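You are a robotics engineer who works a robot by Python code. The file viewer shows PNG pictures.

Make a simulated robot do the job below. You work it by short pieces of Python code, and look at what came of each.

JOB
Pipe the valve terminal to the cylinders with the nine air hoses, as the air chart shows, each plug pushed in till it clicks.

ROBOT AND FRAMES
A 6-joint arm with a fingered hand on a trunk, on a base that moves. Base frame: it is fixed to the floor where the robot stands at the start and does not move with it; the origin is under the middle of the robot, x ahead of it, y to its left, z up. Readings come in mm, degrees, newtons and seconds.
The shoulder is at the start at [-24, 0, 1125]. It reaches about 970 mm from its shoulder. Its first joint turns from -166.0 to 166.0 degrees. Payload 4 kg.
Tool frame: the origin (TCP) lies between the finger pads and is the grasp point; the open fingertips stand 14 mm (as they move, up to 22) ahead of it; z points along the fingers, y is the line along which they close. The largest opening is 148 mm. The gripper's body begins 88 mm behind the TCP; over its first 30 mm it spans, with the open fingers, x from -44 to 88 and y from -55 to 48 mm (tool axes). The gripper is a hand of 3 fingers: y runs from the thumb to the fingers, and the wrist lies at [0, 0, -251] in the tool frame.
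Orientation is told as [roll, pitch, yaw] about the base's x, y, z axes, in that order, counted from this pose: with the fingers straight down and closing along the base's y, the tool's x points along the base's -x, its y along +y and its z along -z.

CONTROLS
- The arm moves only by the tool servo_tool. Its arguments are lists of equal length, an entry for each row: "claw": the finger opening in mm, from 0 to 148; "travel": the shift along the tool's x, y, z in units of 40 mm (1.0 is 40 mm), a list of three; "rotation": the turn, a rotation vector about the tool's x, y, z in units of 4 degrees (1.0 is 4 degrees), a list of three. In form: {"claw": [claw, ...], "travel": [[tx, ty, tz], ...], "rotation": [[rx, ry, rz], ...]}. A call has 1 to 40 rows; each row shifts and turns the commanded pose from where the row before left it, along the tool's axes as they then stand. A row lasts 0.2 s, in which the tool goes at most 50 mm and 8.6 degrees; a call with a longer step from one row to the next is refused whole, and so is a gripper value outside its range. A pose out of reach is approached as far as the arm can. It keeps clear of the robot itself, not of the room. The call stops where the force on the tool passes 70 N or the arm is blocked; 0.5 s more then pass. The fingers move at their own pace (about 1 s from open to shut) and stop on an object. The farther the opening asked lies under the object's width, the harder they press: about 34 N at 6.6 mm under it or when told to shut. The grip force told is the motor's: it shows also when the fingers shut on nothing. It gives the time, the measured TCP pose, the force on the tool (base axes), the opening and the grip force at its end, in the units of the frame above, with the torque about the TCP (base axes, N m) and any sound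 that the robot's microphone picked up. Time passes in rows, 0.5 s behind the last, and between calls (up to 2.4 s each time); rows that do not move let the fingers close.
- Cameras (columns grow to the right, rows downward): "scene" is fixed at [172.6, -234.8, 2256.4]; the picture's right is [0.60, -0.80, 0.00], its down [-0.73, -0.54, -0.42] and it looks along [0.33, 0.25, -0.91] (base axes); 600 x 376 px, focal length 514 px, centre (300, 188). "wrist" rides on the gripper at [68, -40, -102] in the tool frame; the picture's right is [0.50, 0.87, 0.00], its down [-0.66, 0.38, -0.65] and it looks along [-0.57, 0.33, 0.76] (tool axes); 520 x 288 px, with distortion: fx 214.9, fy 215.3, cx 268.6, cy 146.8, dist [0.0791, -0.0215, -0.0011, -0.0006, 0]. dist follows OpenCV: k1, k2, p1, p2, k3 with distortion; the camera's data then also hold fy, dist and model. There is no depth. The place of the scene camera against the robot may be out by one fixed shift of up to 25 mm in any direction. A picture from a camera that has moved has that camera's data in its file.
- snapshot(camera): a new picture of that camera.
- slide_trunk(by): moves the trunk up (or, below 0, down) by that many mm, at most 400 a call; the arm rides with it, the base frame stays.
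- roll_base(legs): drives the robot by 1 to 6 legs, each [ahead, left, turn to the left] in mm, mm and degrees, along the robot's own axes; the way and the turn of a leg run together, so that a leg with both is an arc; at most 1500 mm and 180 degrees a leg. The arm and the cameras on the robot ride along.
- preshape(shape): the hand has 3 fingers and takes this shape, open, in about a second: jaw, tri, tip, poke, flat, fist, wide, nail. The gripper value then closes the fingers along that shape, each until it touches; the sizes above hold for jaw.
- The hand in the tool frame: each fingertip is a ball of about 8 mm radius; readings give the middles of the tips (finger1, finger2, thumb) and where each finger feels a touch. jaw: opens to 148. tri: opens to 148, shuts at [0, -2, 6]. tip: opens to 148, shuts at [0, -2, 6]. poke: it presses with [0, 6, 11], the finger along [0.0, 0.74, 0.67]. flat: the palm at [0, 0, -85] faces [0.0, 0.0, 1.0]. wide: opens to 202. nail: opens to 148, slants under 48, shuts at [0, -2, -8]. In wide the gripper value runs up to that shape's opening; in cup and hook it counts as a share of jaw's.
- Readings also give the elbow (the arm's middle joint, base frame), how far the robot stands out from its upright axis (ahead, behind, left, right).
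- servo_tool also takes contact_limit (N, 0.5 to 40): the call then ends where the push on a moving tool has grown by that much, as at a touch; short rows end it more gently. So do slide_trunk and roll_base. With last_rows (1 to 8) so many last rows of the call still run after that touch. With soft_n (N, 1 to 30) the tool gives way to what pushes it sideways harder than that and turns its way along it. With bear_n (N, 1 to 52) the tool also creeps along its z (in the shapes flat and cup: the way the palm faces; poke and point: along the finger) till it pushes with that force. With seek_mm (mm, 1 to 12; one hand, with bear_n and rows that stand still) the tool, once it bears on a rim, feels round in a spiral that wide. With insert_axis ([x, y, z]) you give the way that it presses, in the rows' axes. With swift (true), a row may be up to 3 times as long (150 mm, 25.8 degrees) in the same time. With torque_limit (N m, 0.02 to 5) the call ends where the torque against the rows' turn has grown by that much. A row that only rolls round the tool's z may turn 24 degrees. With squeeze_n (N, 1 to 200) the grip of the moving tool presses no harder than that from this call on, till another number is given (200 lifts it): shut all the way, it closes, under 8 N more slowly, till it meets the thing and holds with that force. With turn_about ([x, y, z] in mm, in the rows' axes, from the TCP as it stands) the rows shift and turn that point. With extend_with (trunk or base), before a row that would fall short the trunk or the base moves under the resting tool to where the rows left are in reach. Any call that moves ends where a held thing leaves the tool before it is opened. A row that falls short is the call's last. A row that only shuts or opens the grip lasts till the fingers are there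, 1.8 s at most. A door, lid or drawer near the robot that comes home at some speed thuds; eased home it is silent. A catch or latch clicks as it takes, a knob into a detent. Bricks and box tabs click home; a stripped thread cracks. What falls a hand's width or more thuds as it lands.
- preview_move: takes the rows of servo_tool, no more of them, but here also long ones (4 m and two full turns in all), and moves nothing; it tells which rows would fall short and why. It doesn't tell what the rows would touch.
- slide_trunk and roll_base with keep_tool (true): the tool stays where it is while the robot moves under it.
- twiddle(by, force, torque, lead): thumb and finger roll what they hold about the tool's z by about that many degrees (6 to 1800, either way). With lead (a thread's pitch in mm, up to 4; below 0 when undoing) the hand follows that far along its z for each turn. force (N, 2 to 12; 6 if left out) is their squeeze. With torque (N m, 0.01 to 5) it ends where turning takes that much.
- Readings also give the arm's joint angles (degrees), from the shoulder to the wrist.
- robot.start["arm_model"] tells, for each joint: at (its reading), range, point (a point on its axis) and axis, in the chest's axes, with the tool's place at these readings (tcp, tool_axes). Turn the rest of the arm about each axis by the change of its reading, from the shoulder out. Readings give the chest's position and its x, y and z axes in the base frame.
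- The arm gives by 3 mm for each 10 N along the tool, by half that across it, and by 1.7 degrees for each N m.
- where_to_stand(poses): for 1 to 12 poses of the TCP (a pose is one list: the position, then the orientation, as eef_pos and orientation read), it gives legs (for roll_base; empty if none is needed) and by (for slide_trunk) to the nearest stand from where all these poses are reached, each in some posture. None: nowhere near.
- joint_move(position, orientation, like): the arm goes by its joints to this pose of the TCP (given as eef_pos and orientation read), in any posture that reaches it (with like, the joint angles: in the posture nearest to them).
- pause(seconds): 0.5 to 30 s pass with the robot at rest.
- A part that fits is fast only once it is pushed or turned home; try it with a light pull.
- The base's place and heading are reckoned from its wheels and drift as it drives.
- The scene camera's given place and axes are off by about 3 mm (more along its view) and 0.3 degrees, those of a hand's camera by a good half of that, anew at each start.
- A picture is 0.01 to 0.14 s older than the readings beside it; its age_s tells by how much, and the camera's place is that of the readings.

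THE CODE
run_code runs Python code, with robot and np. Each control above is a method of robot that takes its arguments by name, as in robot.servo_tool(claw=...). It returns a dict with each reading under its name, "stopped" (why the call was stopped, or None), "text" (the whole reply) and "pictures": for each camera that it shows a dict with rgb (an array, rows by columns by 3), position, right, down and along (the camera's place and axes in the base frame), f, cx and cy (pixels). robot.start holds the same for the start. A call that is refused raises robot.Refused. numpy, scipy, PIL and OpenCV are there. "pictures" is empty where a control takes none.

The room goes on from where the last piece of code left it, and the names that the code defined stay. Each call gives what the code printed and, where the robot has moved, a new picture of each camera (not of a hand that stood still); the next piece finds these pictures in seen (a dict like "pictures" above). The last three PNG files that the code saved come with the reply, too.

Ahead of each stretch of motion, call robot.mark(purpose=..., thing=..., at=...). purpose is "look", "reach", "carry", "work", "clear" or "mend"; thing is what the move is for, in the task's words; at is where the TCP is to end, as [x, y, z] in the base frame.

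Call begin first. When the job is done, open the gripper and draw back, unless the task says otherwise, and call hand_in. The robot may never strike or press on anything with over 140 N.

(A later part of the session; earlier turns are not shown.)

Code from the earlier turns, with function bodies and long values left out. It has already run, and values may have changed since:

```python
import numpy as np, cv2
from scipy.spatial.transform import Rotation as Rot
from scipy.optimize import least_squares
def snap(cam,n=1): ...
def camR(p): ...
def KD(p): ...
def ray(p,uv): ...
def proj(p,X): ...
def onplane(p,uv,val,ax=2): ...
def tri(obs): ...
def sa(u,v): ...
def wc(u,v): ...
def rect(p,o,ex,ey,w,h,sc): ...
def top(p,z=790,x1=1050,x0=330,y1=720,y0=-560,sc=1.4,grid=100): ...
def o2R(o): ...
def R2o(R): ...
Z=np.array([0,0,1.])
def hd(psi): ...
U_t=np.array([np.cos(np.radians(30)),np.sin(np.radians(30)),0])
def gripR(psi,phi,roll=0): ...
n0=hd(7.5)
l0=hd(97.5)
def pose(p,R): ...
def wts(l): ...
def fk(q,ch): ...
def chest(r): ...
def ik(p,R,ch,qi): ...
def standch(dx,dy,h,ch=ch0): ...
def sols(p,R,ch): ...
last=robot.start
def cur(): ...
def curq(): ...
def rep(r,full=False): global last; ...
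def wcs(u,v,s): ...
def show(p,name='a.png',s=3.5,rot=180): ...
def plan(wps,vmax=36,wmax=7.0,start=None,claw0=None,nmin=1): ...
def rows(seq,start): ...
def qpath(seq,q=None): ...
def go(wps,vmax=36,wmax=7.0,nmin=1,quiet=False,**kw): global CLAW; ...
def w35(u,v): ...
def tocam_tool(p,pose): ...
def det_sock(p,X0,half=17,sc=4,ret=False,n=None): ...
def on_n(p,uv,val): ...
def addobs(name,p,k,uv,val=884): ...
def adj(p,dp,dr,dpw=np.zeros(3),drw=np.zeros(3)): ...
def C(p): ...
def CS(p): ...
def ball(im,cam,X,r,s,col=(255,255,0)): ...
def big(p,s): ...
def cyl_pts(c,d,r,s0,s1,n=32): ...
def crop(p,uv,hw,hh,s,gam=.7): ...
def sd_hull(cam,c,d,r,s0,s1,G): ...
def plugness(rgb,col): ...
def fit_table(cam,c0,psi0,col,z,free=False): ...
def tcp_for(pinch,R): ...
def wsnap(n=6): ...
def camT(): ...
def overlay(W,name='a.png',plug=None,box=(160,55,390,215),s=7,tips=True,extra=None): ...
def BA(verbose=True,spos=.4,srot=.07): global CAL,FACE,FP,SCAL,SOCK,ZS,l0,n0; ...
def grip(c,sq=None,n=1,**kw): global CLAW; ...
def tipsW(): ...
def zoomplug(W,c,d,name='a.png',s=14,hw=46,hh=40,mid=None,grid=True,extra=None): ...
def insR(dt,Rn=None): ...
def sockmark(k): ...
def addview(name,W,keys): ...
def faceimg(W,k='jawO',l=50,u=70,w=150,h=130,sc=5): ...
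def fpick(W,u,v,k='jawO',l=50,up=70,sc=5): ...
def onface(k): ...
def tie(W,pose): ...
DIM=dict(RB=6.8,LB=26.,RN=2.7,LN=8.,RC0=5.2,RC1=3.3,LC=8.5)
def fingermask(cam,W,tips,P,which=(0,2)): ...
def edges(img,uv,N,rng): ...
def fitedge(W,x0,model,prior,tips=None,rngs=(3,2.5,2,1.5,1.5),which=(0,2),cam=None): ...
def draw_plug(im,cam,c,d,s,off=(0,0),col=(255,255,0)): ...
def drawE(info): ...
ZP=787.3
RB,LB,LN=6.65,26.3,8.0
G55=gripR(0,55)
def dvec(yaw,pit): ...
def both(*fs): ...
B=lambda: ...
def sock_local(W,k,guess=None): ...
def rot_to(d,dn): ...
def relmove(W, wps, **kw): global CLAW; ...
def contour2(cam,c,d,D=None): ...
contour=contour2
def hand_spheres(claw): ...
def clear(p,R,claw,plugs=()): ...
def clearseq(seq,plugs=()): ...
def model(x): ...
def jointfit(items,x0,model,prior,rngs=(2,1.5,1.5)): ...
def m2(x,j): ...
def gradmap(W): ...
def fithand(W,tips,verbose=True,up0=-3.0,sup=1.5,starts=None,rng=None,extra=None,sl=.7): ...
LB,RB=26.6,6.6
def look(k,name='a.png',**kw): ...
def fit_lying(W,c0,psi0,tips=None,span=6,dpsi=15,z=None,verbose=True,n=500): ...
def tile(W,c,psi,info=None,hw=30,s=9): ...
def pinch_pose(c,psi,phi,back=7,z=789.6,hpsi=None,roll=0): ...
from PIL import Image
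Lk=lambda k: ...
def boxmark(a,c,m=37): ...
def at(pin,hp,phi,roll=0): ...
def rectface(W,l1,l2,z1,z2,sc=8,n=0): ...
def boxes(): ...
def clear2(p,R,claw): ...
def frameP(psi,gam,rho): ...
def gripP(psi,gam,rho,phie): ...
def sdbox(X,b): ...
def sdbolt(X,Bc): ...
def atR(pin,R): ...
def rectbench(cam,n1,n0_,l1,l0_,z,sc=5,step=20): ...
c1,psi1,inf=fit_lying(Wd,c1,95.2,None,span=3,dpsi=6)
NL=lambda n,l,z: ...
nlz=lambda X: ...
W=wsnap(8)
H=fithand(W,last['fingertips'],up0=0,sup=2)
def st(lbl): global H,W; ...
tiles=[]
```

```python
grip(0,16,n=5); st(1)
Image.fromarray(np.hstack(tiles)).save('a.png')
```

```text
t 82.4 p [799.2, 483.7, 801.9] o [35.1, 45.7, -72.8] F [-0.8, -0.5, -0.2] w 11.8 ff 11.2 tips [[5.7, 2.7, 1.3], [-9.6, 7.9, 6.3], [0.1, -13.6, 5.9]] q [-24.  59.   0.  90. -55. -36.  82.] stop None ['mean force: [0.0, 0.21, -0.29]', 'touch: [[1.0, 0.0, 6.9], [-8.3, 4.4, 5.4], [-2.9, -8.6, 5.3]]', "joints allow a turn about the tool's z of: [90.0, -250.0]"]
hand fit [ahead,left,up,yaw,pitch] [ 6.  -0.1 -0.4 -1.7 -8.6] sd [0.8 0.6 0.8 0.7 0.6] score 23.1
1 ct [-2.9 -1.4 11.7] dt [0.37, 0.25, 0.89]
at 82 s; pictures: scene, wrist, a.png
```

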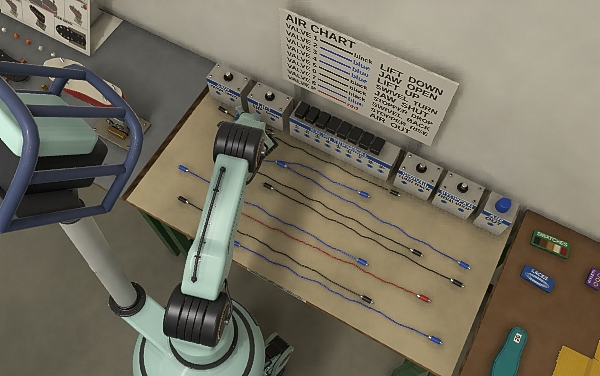

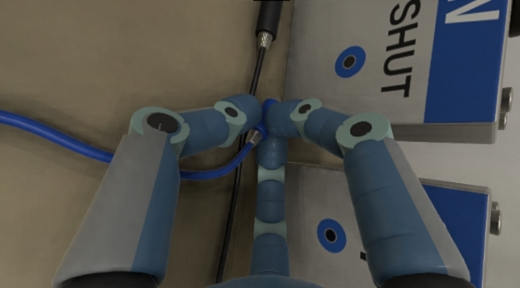

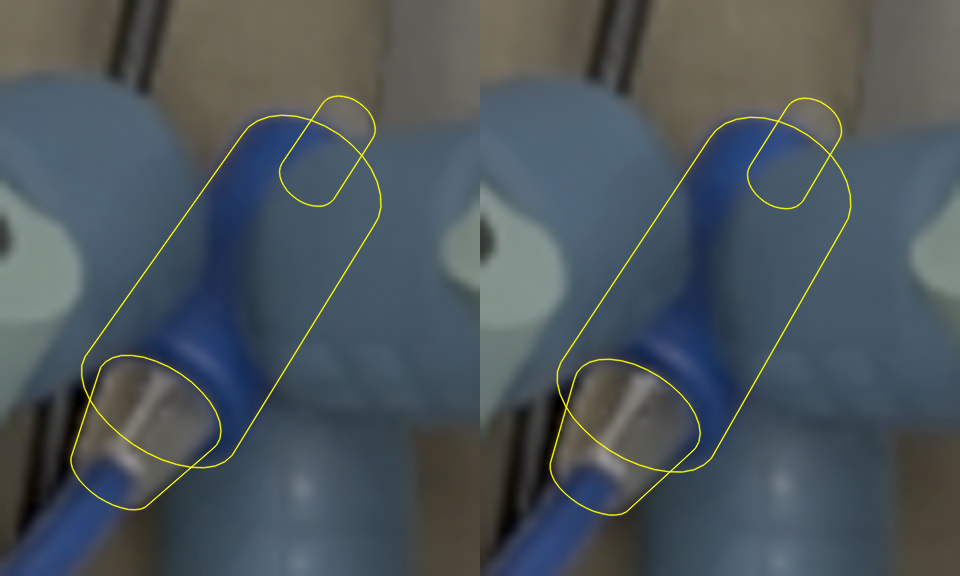

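```python
NT=LB/2+LN
def alignR(dt,d=None,roll=0):
    d=n0 if d is None else d
    phie=np.degrees(np.arctan2(dt[2],dt@U_t)); Rg=gripR(7.47,phie,roll); a=Rg@dt
    v=np.cross(a,d); return Rot.from_rotvec(v/np.linalg.norm(v)*np.arcsin(np.linalg.norm(v))).as_matrix()@Rg
def ins_pose(H,X,gap,R=None,dl=0,dz=0):
    R=alignR(H['dt']) if R is None else R
    return X-n0*gap+l0*dl+Z*dz-R@(H['ct']+H['dt']*NT),R
p,R=W['pose']
Pf,Rf=ins_pose(H,SOCK['jawO'],6)
wps=[(p+Z*14-n0*6,R),(NL(-52,425,835),gripR(36,60)),(Pf-n0*8-l0*3,Rf),(Pf,Rf)]
seq,st_=plan(wps,vmax=22,wmax=7); print(clearseq(seq,[(c1,hd(psi1))]),len(seq)); print(qpath(seq)[0].round()[[0,-1]])
robot.mark(purpose='carry',thing='blue hose plug to JAW OPEN',at=[float(x) for x in Pf])
go(wps,vmax=22,wmax=7)
H=look('jawO',up0=-.5,sup=1.5,starts=[H['x'],H['x']+[0,0,-1.5,0,-8],H['x']+[0,0,0,6,8],H['x']+[0,0,0,6,-5]]); W=H['W']
```

```text
{'table': (16.4, 'f20', 0), 'box': (18.8, 'f10', 10), 'p0': (30.3, 'f20', 10)} 11
[[-24.  57.  92. -55. -36.  83.]
 [-53.  64.  79.  61. -48.  25.]]
t 85.0 p [781.1, 580.9, 837.7] o [44.9, 50.8, -118.5] F [-0.3, -0.4, -0.5] w 11.0 ff 11.1 tips [[4.0, 1.8, 2.0], [-10.7, 6.8, 6.2], [0.0, -12.5, 5.4]] q [-53.  65.   0.  79.  61. -48.  25.] stop None ['touch: [[-0.8, -1.6, 4.2], [-9.7, 1.8, 6.6], [-3.0, -8.5, 5.7]]', "joints allow a turn about the tool's z of: [140.0, -190.0]"]
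  err [ 0.   0.4 -0.4] [0.  0.2 0.2] rows 11
hand fit [ahead,left,up,yaw,pitch] [ 6.6  0.3 -1.6 -0.9 -9.4] sd [0.9 0.7 0.9 0.9 0.8] score 18.4
crop off (225, 66) scale 10
socket local off [0.5 0.7 0.4] 32 | nose - socket [-6.7  0.3 -3.4] yaw,pitch [ 1. -1.]
at 85 s; pictures: scene, wrist, a.png
```

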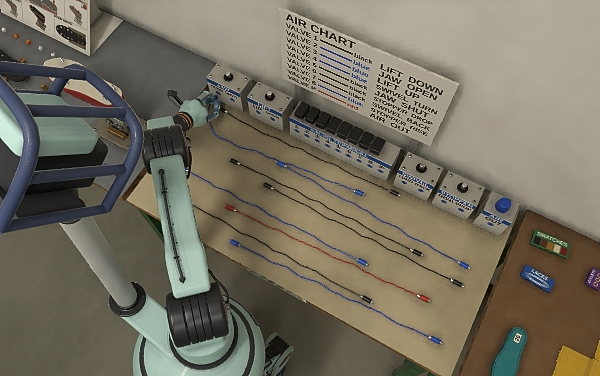

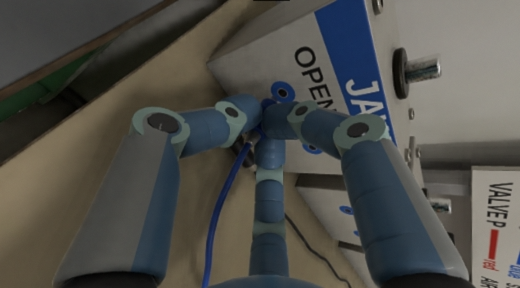

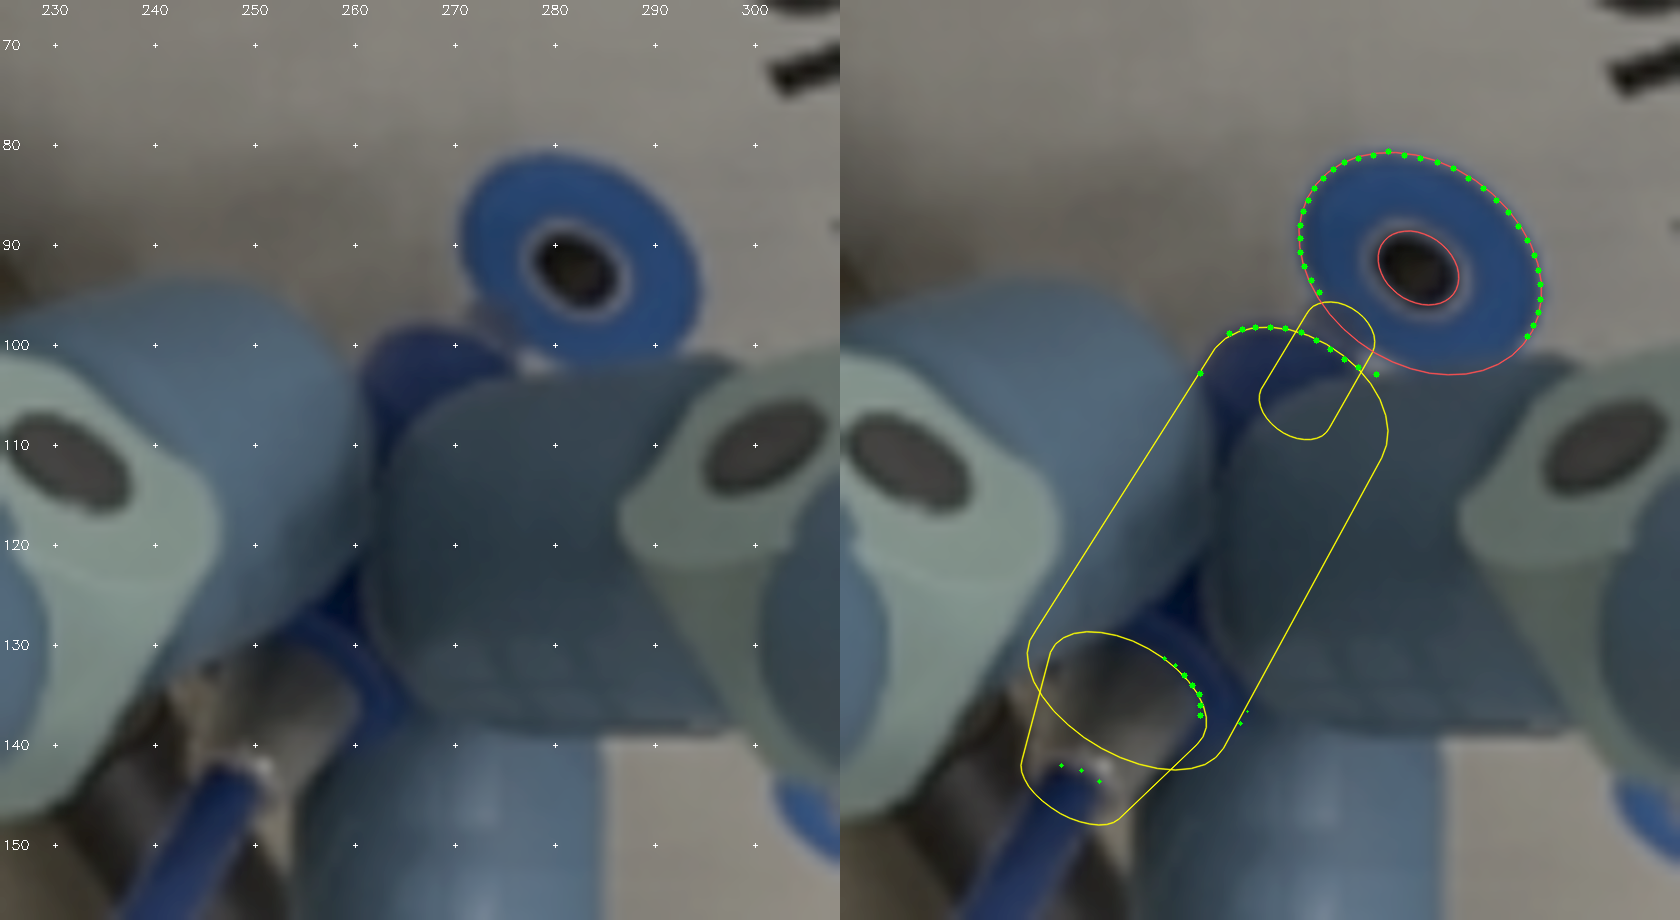

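```python
p,R=W['pose']; rel=H['rel']
P1=p-l0*rel[1]-Z*(rel[2]-0.2)+n0*3; P2=P1+n0*(-rel[0]-3+4)
robot.mark(purpose='work',thing='blue hose plug into JAW OPEN',at=[float(x) for x in P2])
relmove(W,[(P1,R),(P2,R)],vmax=3,wmax=4,squeeze_n=11,contact_limit=2.5)
H=look('jawO',up0=-1.5,sup=1.5,starts=[H['x'],H['x']+[0,0,-1.5,0,-8],H['x']+[0,0,0,6,8],H['x']+[0,0,0,-6,0]]); W=H['W']; print((W['pose'][0]-p)@B())
```

```text
t 86.5 p [788.6, 580.2, 841.4] o [44.9, 50.8, -118.5] F [0.2, 0.4, 0.3] w 11.9 ff 9.7 tips [[5.0, 1.7, 2.7], [-11.2, 7.9, 7.1], [0.1, -12.9, 5.6]] q [-52.  64.   0.  78.  61. -47.  25.] stop stopped in row 5: the force on the tool changed by as much as was asked; the commanded pose now lies on the row's line, as far along as the tool got ['touch: [[0.2, 0.8, 4.7], [-10.7, 2.6, 6.5], [-3.0, -8.8, 5.5]]', "joints allow a turn about the tool's z of: [140.0, -190.0]", "stopped in row 5: the force on the tool changed by as much as was asked; the commanded pose now lies on the row's line, as far along as the tool got"]
hand fit [ahead,left,up,yaw,pitch] [ 7.6  0.3 -1.8  4.8 -1.7] sd [0.7 0.6 0.9 1.  0.9] score 17.7
crop off (227, 62) scale 10
socket local off [ 0.3 -0.   0.2] 25 | nose - socket [2.2 1.6 3.9] yaw,pitch [6.7 6.7]
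[ 7.2 -1.9  3.6]
at 87 s; pictures: scene, wrist, a.png
```

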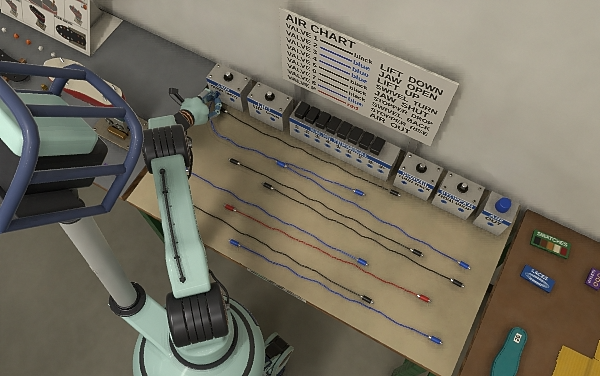

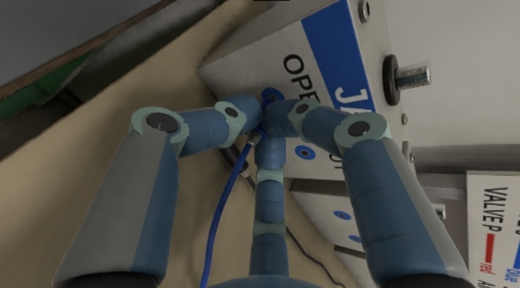

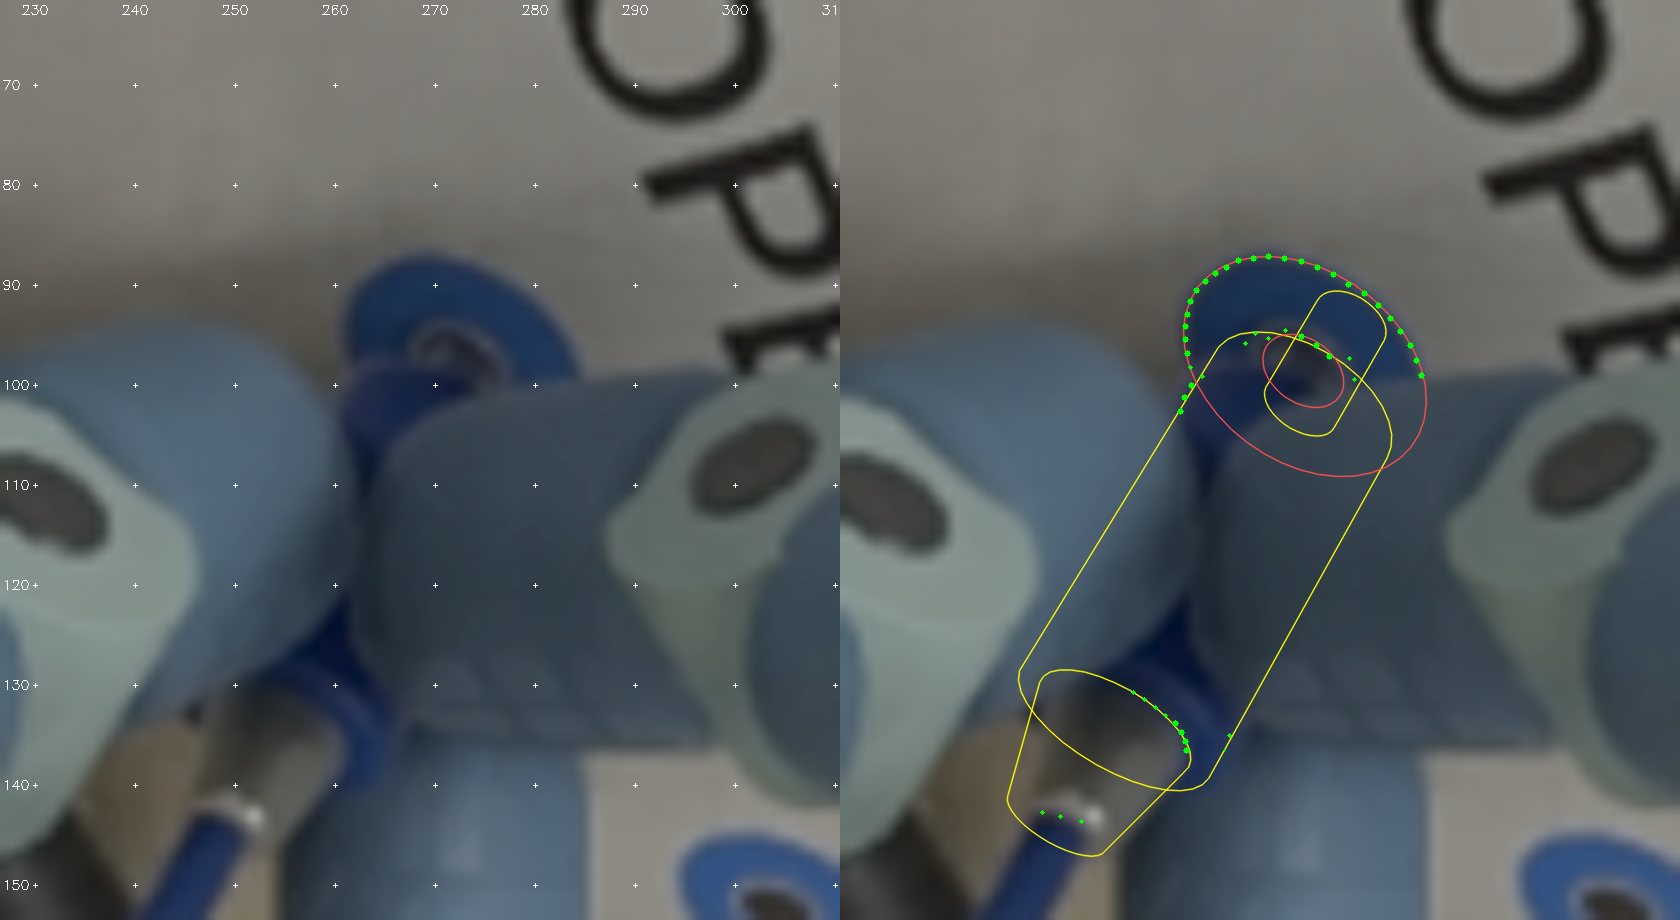

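```python
W30=W; Wb=wsnap(24)
def zoomraw(W,box,s=24,gam=.6,name='a.png',extra=None):
    u0,v0,u1,v1=box; a=W['rgb'][v0:v1,u0:u1].astype(np.float32); a=cv2.resize(a,None,fx=s,fy=s,interpolation=cv2.INTER_LANCZOS4)
    lo,hi=np.percentile(a,[.2,99.5]); im=(np.clip((a-lo)/(hi-lo),0,1)**gam*255).astype(np.uint8); raw=im.copy()
    if extra: extra(im,C(W),s,(u0,v0))
    for u in range(u0+(-u0)%5,u1,5): cv2.putText(raw,str(u),(int((u-u0+.5)*s)-14,14),0,.45,(255,255,0),1)
    for v in range(v0+(-v0)%5,v1,5): cv2.putText(raw,str(v),(2,int((v-v0+.5)*s)+4),0,.45,(255,255,0),1)
    Image.fromarray(np.hstack([raw,im]) if extra else raw).save(name)
Hh=fithand(W,last['fingertips'],up0=-1.6,sup=.5,starts=[np.array([6.6,.3,-1.6,-.9,-9.4])],extra=None)
def mk(x,W,tips):
    p,R=W['pose']; A=R@G55.T; tp=np.array(tips)@G55.T; mid=(tp[1]+tp[2])/2
    d=dvec(x[3],x[4]); u=np.cross(d,[0,1,0]); u/=np.linalg.norm(u); c=p+A@(mid+np.array([0,x[1],0])+u*x[2]+d*x[0]); d=A@d
    return dict(x=np.array(x,float),c=c,d=d,ct=R.T@(c-p),dt=R.T@d,W=W)
H0=mk([6.6,.3,-1.6,-.9,-9.4],W,[[4.0,1.8,2.0],[-10.7,6.8,6.2],[0.0,-12.5,5.4]]); SOCK['_']=H['X']
zoomraw(Wb,(254,82,290,114),extra=both(sockmark('_'),lambda im,cam,s,off:draw_plug(im,cam,H0['c'],H0['d'],s,off))); del SOCK['_']
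print((H0['c']+H0['d']*NT-H['X'])@B(), (H['X']-C(W)['position'])@B())
```

```text
hand fit [ahead,left,up,yaw,pitch] [ 6.4  0.2 -1.7 -0.2 -9.5] sd [0.5 0.4 0.5 0.8 0.8] score 15.8
[ 0.8 -0.9  0.6] [106.  -60.  -89.1]
at 87 s; pictures: a.png
```

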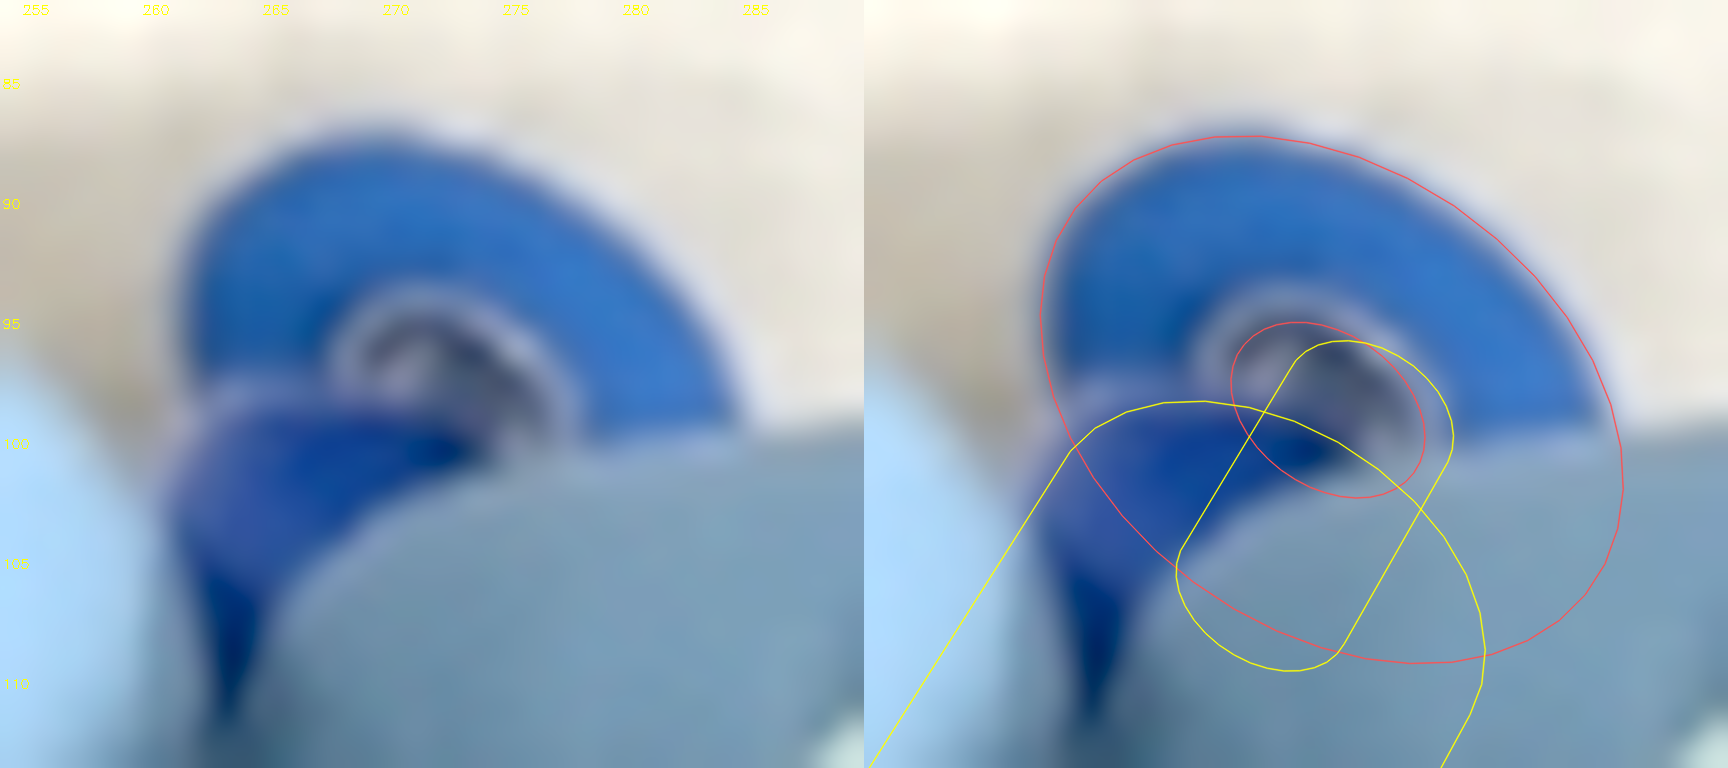

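```python
p,R=W['pose']
relmove(W,[(p+n0*10,R)],vmax=2.5,wmax=4,contact_limit=9)
print(last['text'])
W=wsnap(16); W31=W; print((W['pose'][0]-p)@B())
zoomraw(W,(225,70,305,160),s=11)
```

```text
t 88.3 p [791.5, 581.5, 841.5] o [44.7, 50.7, -118.9] F [-3.4, -0.7, -0.2] w 11.9 ff 10.7 tips [[4.0, 2.2, 1.9], [-11.2, 7.9, 7.1], [0.1, -12.9, 5.6]] q [-52.  65.   0.  77.  62. -47.  24.] stop stopped in row 6: the force on the tool changed by as much as was asked; the commanded pose now lies on the row's line, as far along as the tool got ['touch: [[0.2, -0.1, 6.2], [-9.9, 3.7, 5.3], [-3.7, -8.7, 5.5]]', "joints allow a turn about the tool's z of: [150.0, -190.0]", "stopped in row 6: the force on the tool changed by as much as was asked; the commanded pose now lies on the row's line, as far along as the tool got"]
time_s: 88.3
eef_pos: [791.5, 581.5, 841.5]
orientation: [44.7, 50.7, -118.9]
contact_force: [-3.4, -0.7, -0.2]
wrist_torque: [-0.01, 0.06, -0.03]
gripper_width: 11.9
finger_force: 10.7
shape: jaw
fingertips: [[4.0, 2.2, 1.9], [-11.2, 7.9, 7.1], [0.1, -12.9, 5.6]]
touch: [[0.2, -0.1, 6.2], [-9.9, 3.7, 5.3], [-3.7, -8.7, 5.5]]
joint angles: [-52.0, 64.8, 0.0, 77.4, 62.0, -46.7, 23.7]
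elbow: [454.1, 355.3, 1220.8]
joints allow a turn about the tool's z of: [150.0, -190.0]
trunk travel left (down, up): [-275.0, 42.0]
robot x, y, heading: [246.7, 79.3, -0.3]
stands out: [562.0, 278.0, 589.0, 260.0]
chest position: [189.5, 77.8, 1128.3]
chest axes: [[0.9913, -0.0042, -0.1319], [0.0042, 1.0, 0.0001], [0.1319, -0.0006, 0.9913]]
stopped in row 6: the force on the tool changed by as much as was asked; the commanded pose now lies on the row's line, as far along as the tool got
[3.1 1.  1. ]
at 88 s; pictures: scene, wrist, a.png
```

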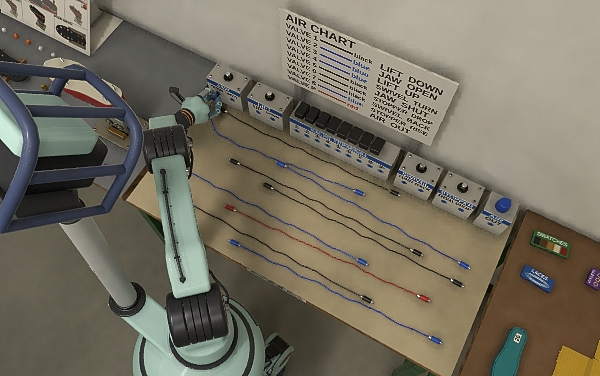

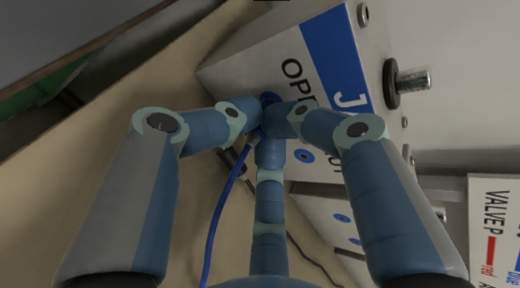

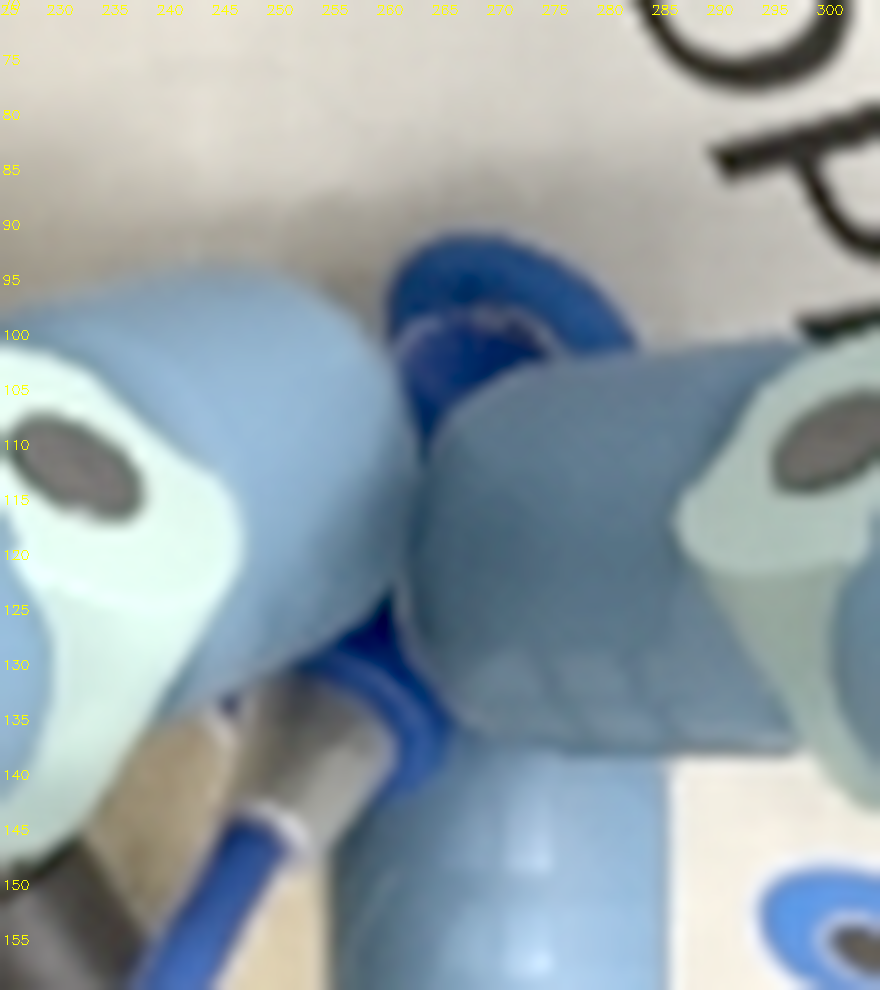

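```python
p,R=W['pose']
relmove(W,[(p+n0*11,R)],vmax=2.5,wmax=4,contact_limit=17,squeeze_n=14)
print(last['text'])
W=wsnap(16); W32=W; print((W['pose'][0]-p)@B())
zoomraw(W,(225,70,305,160),s=11)
```

```text
t 90.0 p [798.0, 583.0, 841.6] o [44.9, 50.3, -118.5] F [-13.1, -1.3, 1.1] w 11.8 ff 14.2 tips [[2.9, 0.6, 0.4], [-11.3, 7.1, 5.3], [0.1, -12.9, 5.6]] q [-52.  65.   0.  76.  63. -46.  22.] stop None ['touch: [[-1.2, -1.1, 6.8], [-10.1, 2.0, 5.8], [-2.6, -9.3, 5.5]]', "joints allow a turn about the tool's z of: [150.0, -190.0]", 'heard: snap']
time_s: 90.0
eef_pos: [798.0, 583.0, 841.6]
orientation: [44.9, 50.3, -118.5]
contact_force: [-13.1, -1.3, 1.1]
wrist_torque: [-0.02, 0.1, 0.01]
gripper_width: 11.8
finger_force: 14.2
shape: jaw
fingertips: [[2.9, 0.6, 0.4], [-11.3, 7.1, 5.3], [0.1, -12.9, 5.6]]
touch: [[-1.2, -1.1, 6.8], [-10.1, 2.0, 5.8], [-2.6, -9.3, 5.5]]
joint angles: [-51.6, 65.2, 0.0, 75.8, 62.6, -46.1, 22.2]
elbow: [459.0, 354.4, 1215.8]
joints allow a turn about the tool's z of: [150.0, -190.0]
trunk travel left (down, up): [-275.0, 42.0]
robot x, y, heading: [246.6, 79.3, -0.3]
stands out: [568.0, 279.0, 590.0, 260.0]
chest position: [189.3, 76.9, 1130.3]
chest axes: [[0.9914, -0.0039, -0.1311], [0.004, 1.0, 0.0002], [0.1311, -0.0007, 0.9914]]
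heard: snap
[6.3 0.9 0.2]
at 90 s; pictures: scene, wrist, a.png
```

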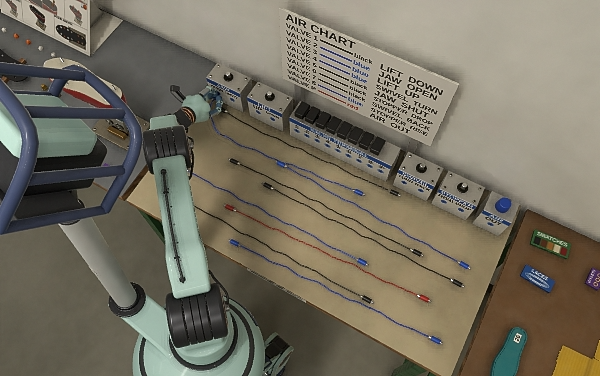

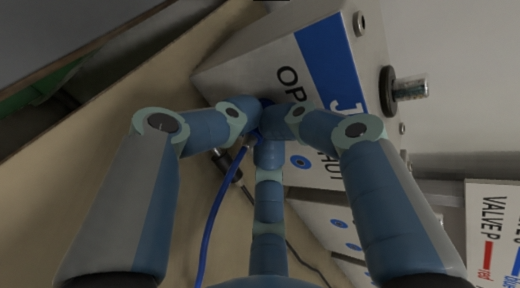

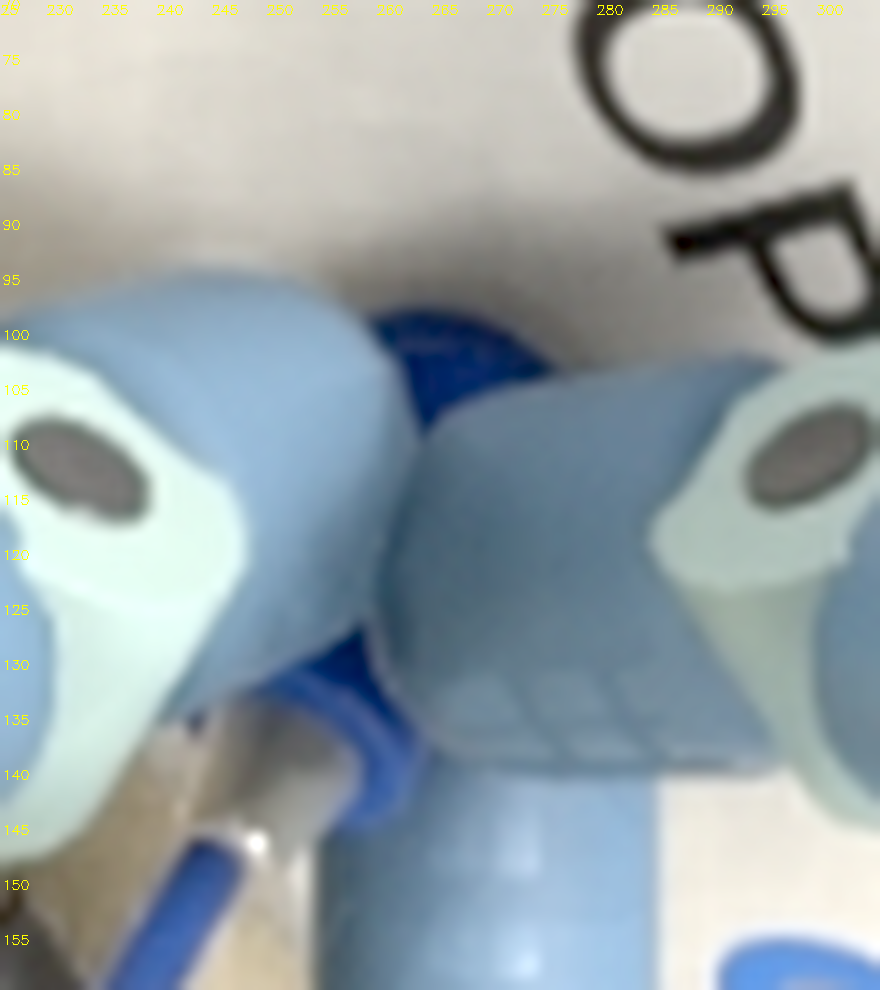

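```python
p,R=W['pose']
robot.mark(purpose='work',thing='light pull on the blue plug in JAW OPEN',at=[float(x) for x in p-n0*3])
relmove(W,[(p-n0*7.5,R)],vmax=3,wmax=4)
print(last['text'])
W=wsnap(8); W33=W; print((W['pose'][0]-p)@B())
```

```text
t 91.5 p [797.9, 582.5, 841.5] o [45.2, 50.5, -118.4] F [2.8, 1.1, 1.7] w 11.0 ff 13.8 tips [[2.0, -0.4, 0.8], [-8.4, 8.2, 5.3], [-0.6, -11.8, 5.0]] q [-52.  65.   0.  76.  62. -47.  23.] stop None ['touch: [[-2.0, -0.7, 5.5], [-8.9, 3.0, 9.2], [-2.3, -7.7, 5.3]]', "joints allow a turn about the tool's z of: [150.0, -190.0]"]
time_s: 91.5
eef_pos: [797.9, 582.5, 841.5]
orientation: [45.2, 50.5, -118.4]
contact_force: [2.8, 1.1, 1.7]
wrist_torque: [0.03, 0.01, -0.01]
gripper_width: 11.0
finger_force: 13.8
shape: jaw
fingertips: [[2.0, -0.4, 0.8], [-8.4, 8.2, 5.3], [-0.6, -11.8, 5.0]]
touch: [[-2.0, -0.7, 5.5], [-8.9, 3.0, 9.2], [-2.3, -7.7, 5.3]]
joint angles: [-51.7, 65.2, 0.0, 76.2, 62.3, -46.7, 22.7]
elbow: [457.4, 354.4, 1219.5]
joints allow a turn about the tool's z of: [150.0, -190.0]
trunk travel left (down, up): [-275.0, 42.0]
robot x, y, heading: [246.7, 79.3, -0.3]
stands out: [569.0, 278.0, 590.0, 260.0]
chest position: [190.0, 77.2, 1130.1]
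chest axes: [[0.9912, -0.0042, -0.1322], [0.0042, 1.0, -0.0001], [0.1322, -0.0005, 0.9912]]
[-0.2 -0.9 -0.6]
at 92 s; pictures: scene, wrist
```

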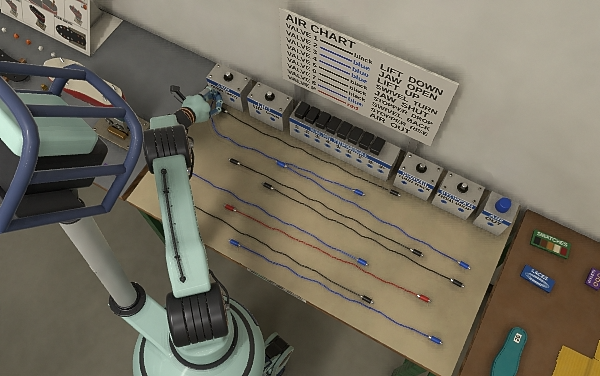

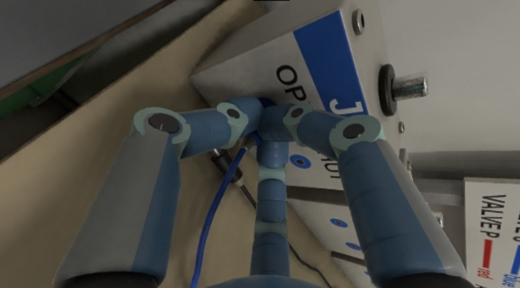

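```python
DONE=['jawO']
def latched(): return [(SOCK[k]-n0*LB/2,n0) for k in DONE]
p,R=W['pose']; SOCK['jawO']=.5*(SOCK['jawO']+H['X'])
c1=np.array([793.7,554.9,ZP]); psi1=95.6
P,Rg=pinch_pose(c1,psi1,52,back=9,z=822,hpsi=62)
wps=[(p-n0*1+Z*1,R,24),(p-n0*12+Z*20,R,24),(NL(-42,452,862),gripR(35,56),24),(P,Rg,24)]
seq,st_=plan(wps,vmax=22,wmax=7,claw0=24); print(clearseq(seq[1:],latched()+[(c1,hd(psi1))]),len(seq)); print(qpath(seq)[0].round()[[0,-1]])
robot.mark(purpose='clear',thing='blue plug in JAW OPEN',at=[float(x) for x in wps[1][0]])
grip(24,5)
robot.mark(purpose='reach',thing='black hose plug',at=[float(x) for x in P])
go(wps[1:],vmax=22,wmax=7)
W=wsnap(8); W34=W
c1,psi1,inf=fit_lying(W,c1,psi1,last['fingertips'],span=6,dpsi=10)
overlay(W,'a.png',plug=(c1,hd(psi1)),box=(100,20,420,260),s=5,tips=False,extra=lambda im,cam,s:draw_plug(im,cam,*latched()[0],s))
```

```text
{'table': (32.0, 'th0', 9), 'box': (4.9, 'f21', 9), 'p0': (10.4, 'th0', 2), 'p1': (21.7, 'th0', 9)} 11
[[-52.  64.  78.  62. -47.  23.]
 [-31.  57.  85. -58. -26.  91.]]
t 92.7 p [795.1, 582.2, 841.6] o [45.2, 50.6, -118.4] F [0.7, 1.0, -0.2] w 23.5 ff 0.2 tips [[16.3, 8.5, 6.6], [-17.2, 10.1, 6.0], [0.4, -20.6, 5.9]] q [-52.  65.   0.  76.  62. -47.  23.] stop None ['mean force: [0.52, 1.02, 1.16]', "joints allow a turn about the tool's z of: [150.0, -190.0]"]
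t 95.3 p [796.1, 546.0, 830.2] o [32.5, 43.0, -75.1] F [-0.6, -0.2, -0.4] w 23.5 ff 0.1 tips [[16.7, 10.1, 5.8], [-17.2, 10.1, 6.0], [0.4, -20.6, 5.9]] q [-31.  57.   0.  85. -57. -26.  91.] stop None ["joints allow a turn about the tool's z of: [80.0, -260.0]"]
  err [ 1.2 -0.6 -2.4] [-0.1  0.1 -0.2] rows 11
lying [795.5 558.7  94.9] sd [0.6 0.2 5.3] score 7.4 from face 24.9
at 95 s; pictures: scene, wrist, a.png
```

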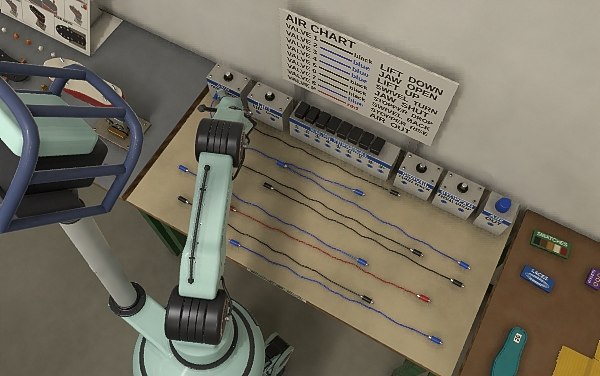

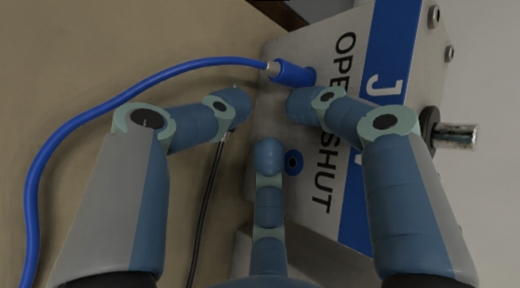

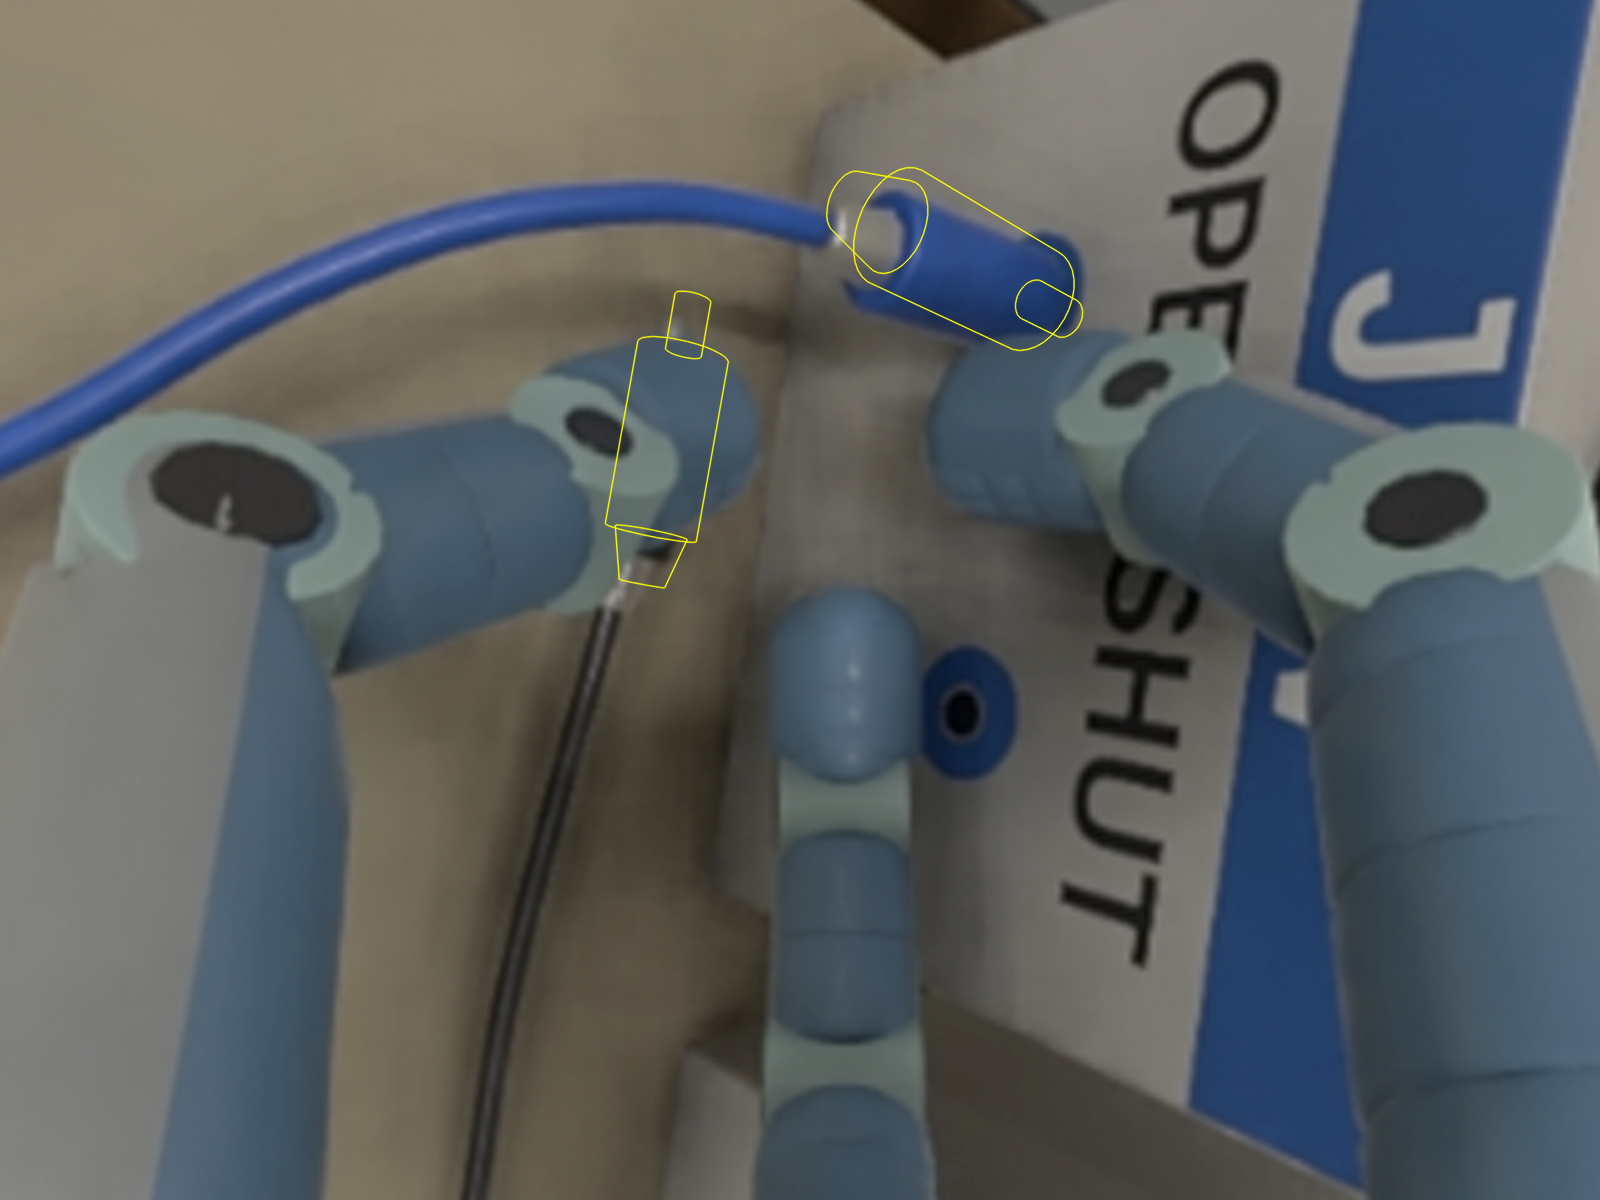

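```python
cam=C(W)
print(nlz(onplane(cam,(222.0,140.6),787.0)),nlz(np.array([793.7,554.9,ZP])-hd(95.6)*20.8),nlz(onplane(cam,(235.3,85.5),787.3)),nlz(np.array([793.7,554.9,ZP])+hd(95.6)*20))
def fit_latched(W,k,tips=None,verbose=True):
    X=SOCK[k]
    def model(x):
        d=B()@dvec(x[0],x[1]); return X+n0*x[2]+l0*x[3]+Z*x[4]-d*LB/2,d,DIM
    best=None
    for st0 in ([0,0,0,0,0],[5,3,0,0,0],[-5,3,0,0,0],[0,7,0,0,0]):
        x,sd,info=fitedge(W,np.array(st0,float),model,lambda x:x/np.array([8,8,.8,.6,.6]),tips,which=(0,1,2)); sc=(info[1]/(1+(info[2]/1.5)**2)).sum()
        if best is None or sc>best[0]: best=(sc,x,sd,info)
    sc,x,sd,info=best
    if verbose: print('latched',k,'yaw,pitch,n,l,z',x,'sd',sd,round(sc,1))
    return model(x)[:2],info
(cl,dl),inf=fit_latched(W,'jawO',last['fingertips'])
zoomplug(W,cl,dl,'a.png',s=12,hw=36,hh=28,extra=both(drawE(inf),sockmark('jawO')))
print(sock_local(W,'jawS')[0]@B()-SOCK['jawS']@B())
```

```text
[-30.  425.9 787. ] [-27.8 426.2 787.3] [-25.6 466.7 787.3] [-26.5 467.  787.3]
latched jawO yaw,pitch,n,l,z [ 1.2 12.1  1.  -1.   1.6] sd [0.5 0.7 0.6 0.3 0.4] 48.9
crop off (257, 48) scale 12
[ 0.3 -0.3 -1. ]
at 95 s; pictures: a.png
```

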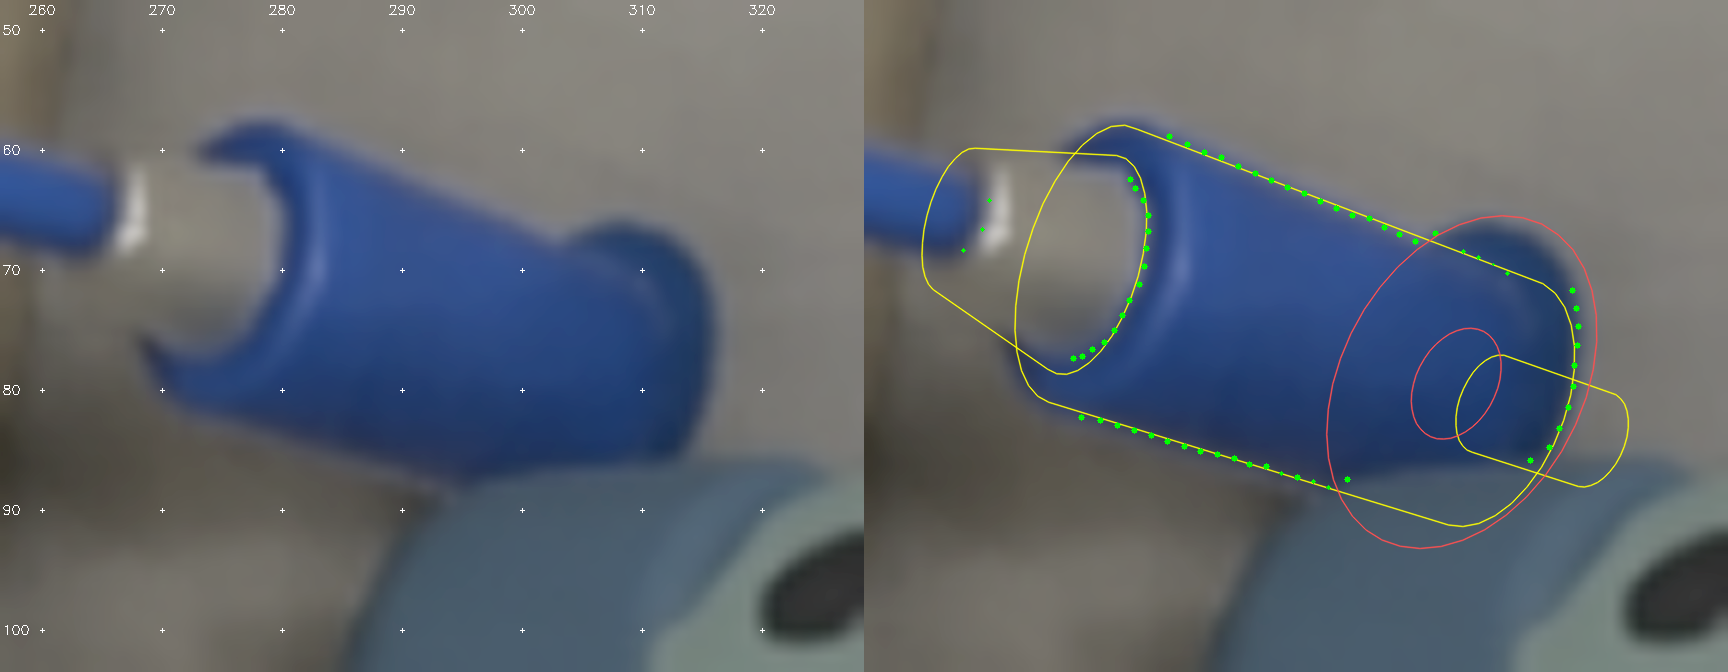

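```python
def fitedge(W,x0,model,prior,tips=None,rngs=(3,2.5,2,1.5,1.5),which=(0,2),cam=None,lw=None):
    cam=cam or C(W); x=np.array(x0,float)
    for rng in rngs:
        c,d,D=model(x); uv,N,L,P=contour(cam,c,d,D); E,w=edges(W['rgb'],uv,N,rng)
        if tips is not None: w=w*fingermask(cam,W,tips,P,which)
        w=w*np.array(LW if lw is None else lw)[L]
        def f(x):
            c,d,D=model(x); u=contour(cam,c,d,D)[0]; return np.r_[((u-E)*N).sum(1)*w/.35,prior(x)]
        s=least_squares(f,x,loss='cauchy',f_scale=1.5); x=s.x
    sd=np.sqrt(np.diag(np.linalg.pinv(s.jac.T@s.jac)))
    return x,sd,(E,w,s.fun[:len(w)])
LW=[1,1,1,.7,.7,.6,.6]
def fit_latched(W,k,tips=None,verbose=True,X=None):
    X=SOCK[k] if X is None else X
    def model(x):
        d=B()@dvec(x[0],x[1]); return X+n0*x[2]+l0*x[3]+Z*x[4]-d*LB/2,d,DIM
    best=None
    for st0 in ([0,0,0,0,0],[5,3,0,0,0],[-5,3,0,0,0],[0,7,0,0,0]):
        x,sd,info=fitedge(W,np.array(st0,float),model,lambda x:x/np.array([8,8,1.,.4,.4]),tips,which=(0,1,2),lw=[1,0,1,.7,.7,.6,.6]); sc=(info[1]/(1+(info[2]/1.5)**2)).sum()
        if best is None or sc>best[0]: best=(sc,x,sd,info)
    sc,x,sd,info=best
    if verbose: print('latched',k,'yaw,pitch,n,l,z',x,'sd',sd,round(sc,1))
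    return model(x)[:2],info
Xl=SOCK['jawO']+np.array([0.3,-.3,-1.])@B().T
(cl,dl),inf=fit_latched(W,'jawO',last['fingertips'],X=Xl); SOCK['_']=Xl
zoomplug(W,cl,dl,'a.png',s=12,hw=36,hh=28,extra=both(drawE(inf),sockmark('_'))); del SOCK['_']
```

```text
latched jawO yaw,pitch,n,l,z [ 4.9  1.3 -1.7  0.1 -0.4] sd [1.  2.5 1.  0.2 0.6] 51.3
crop off (253, 47) scale 12
at 95 s; pictures: a.png
```

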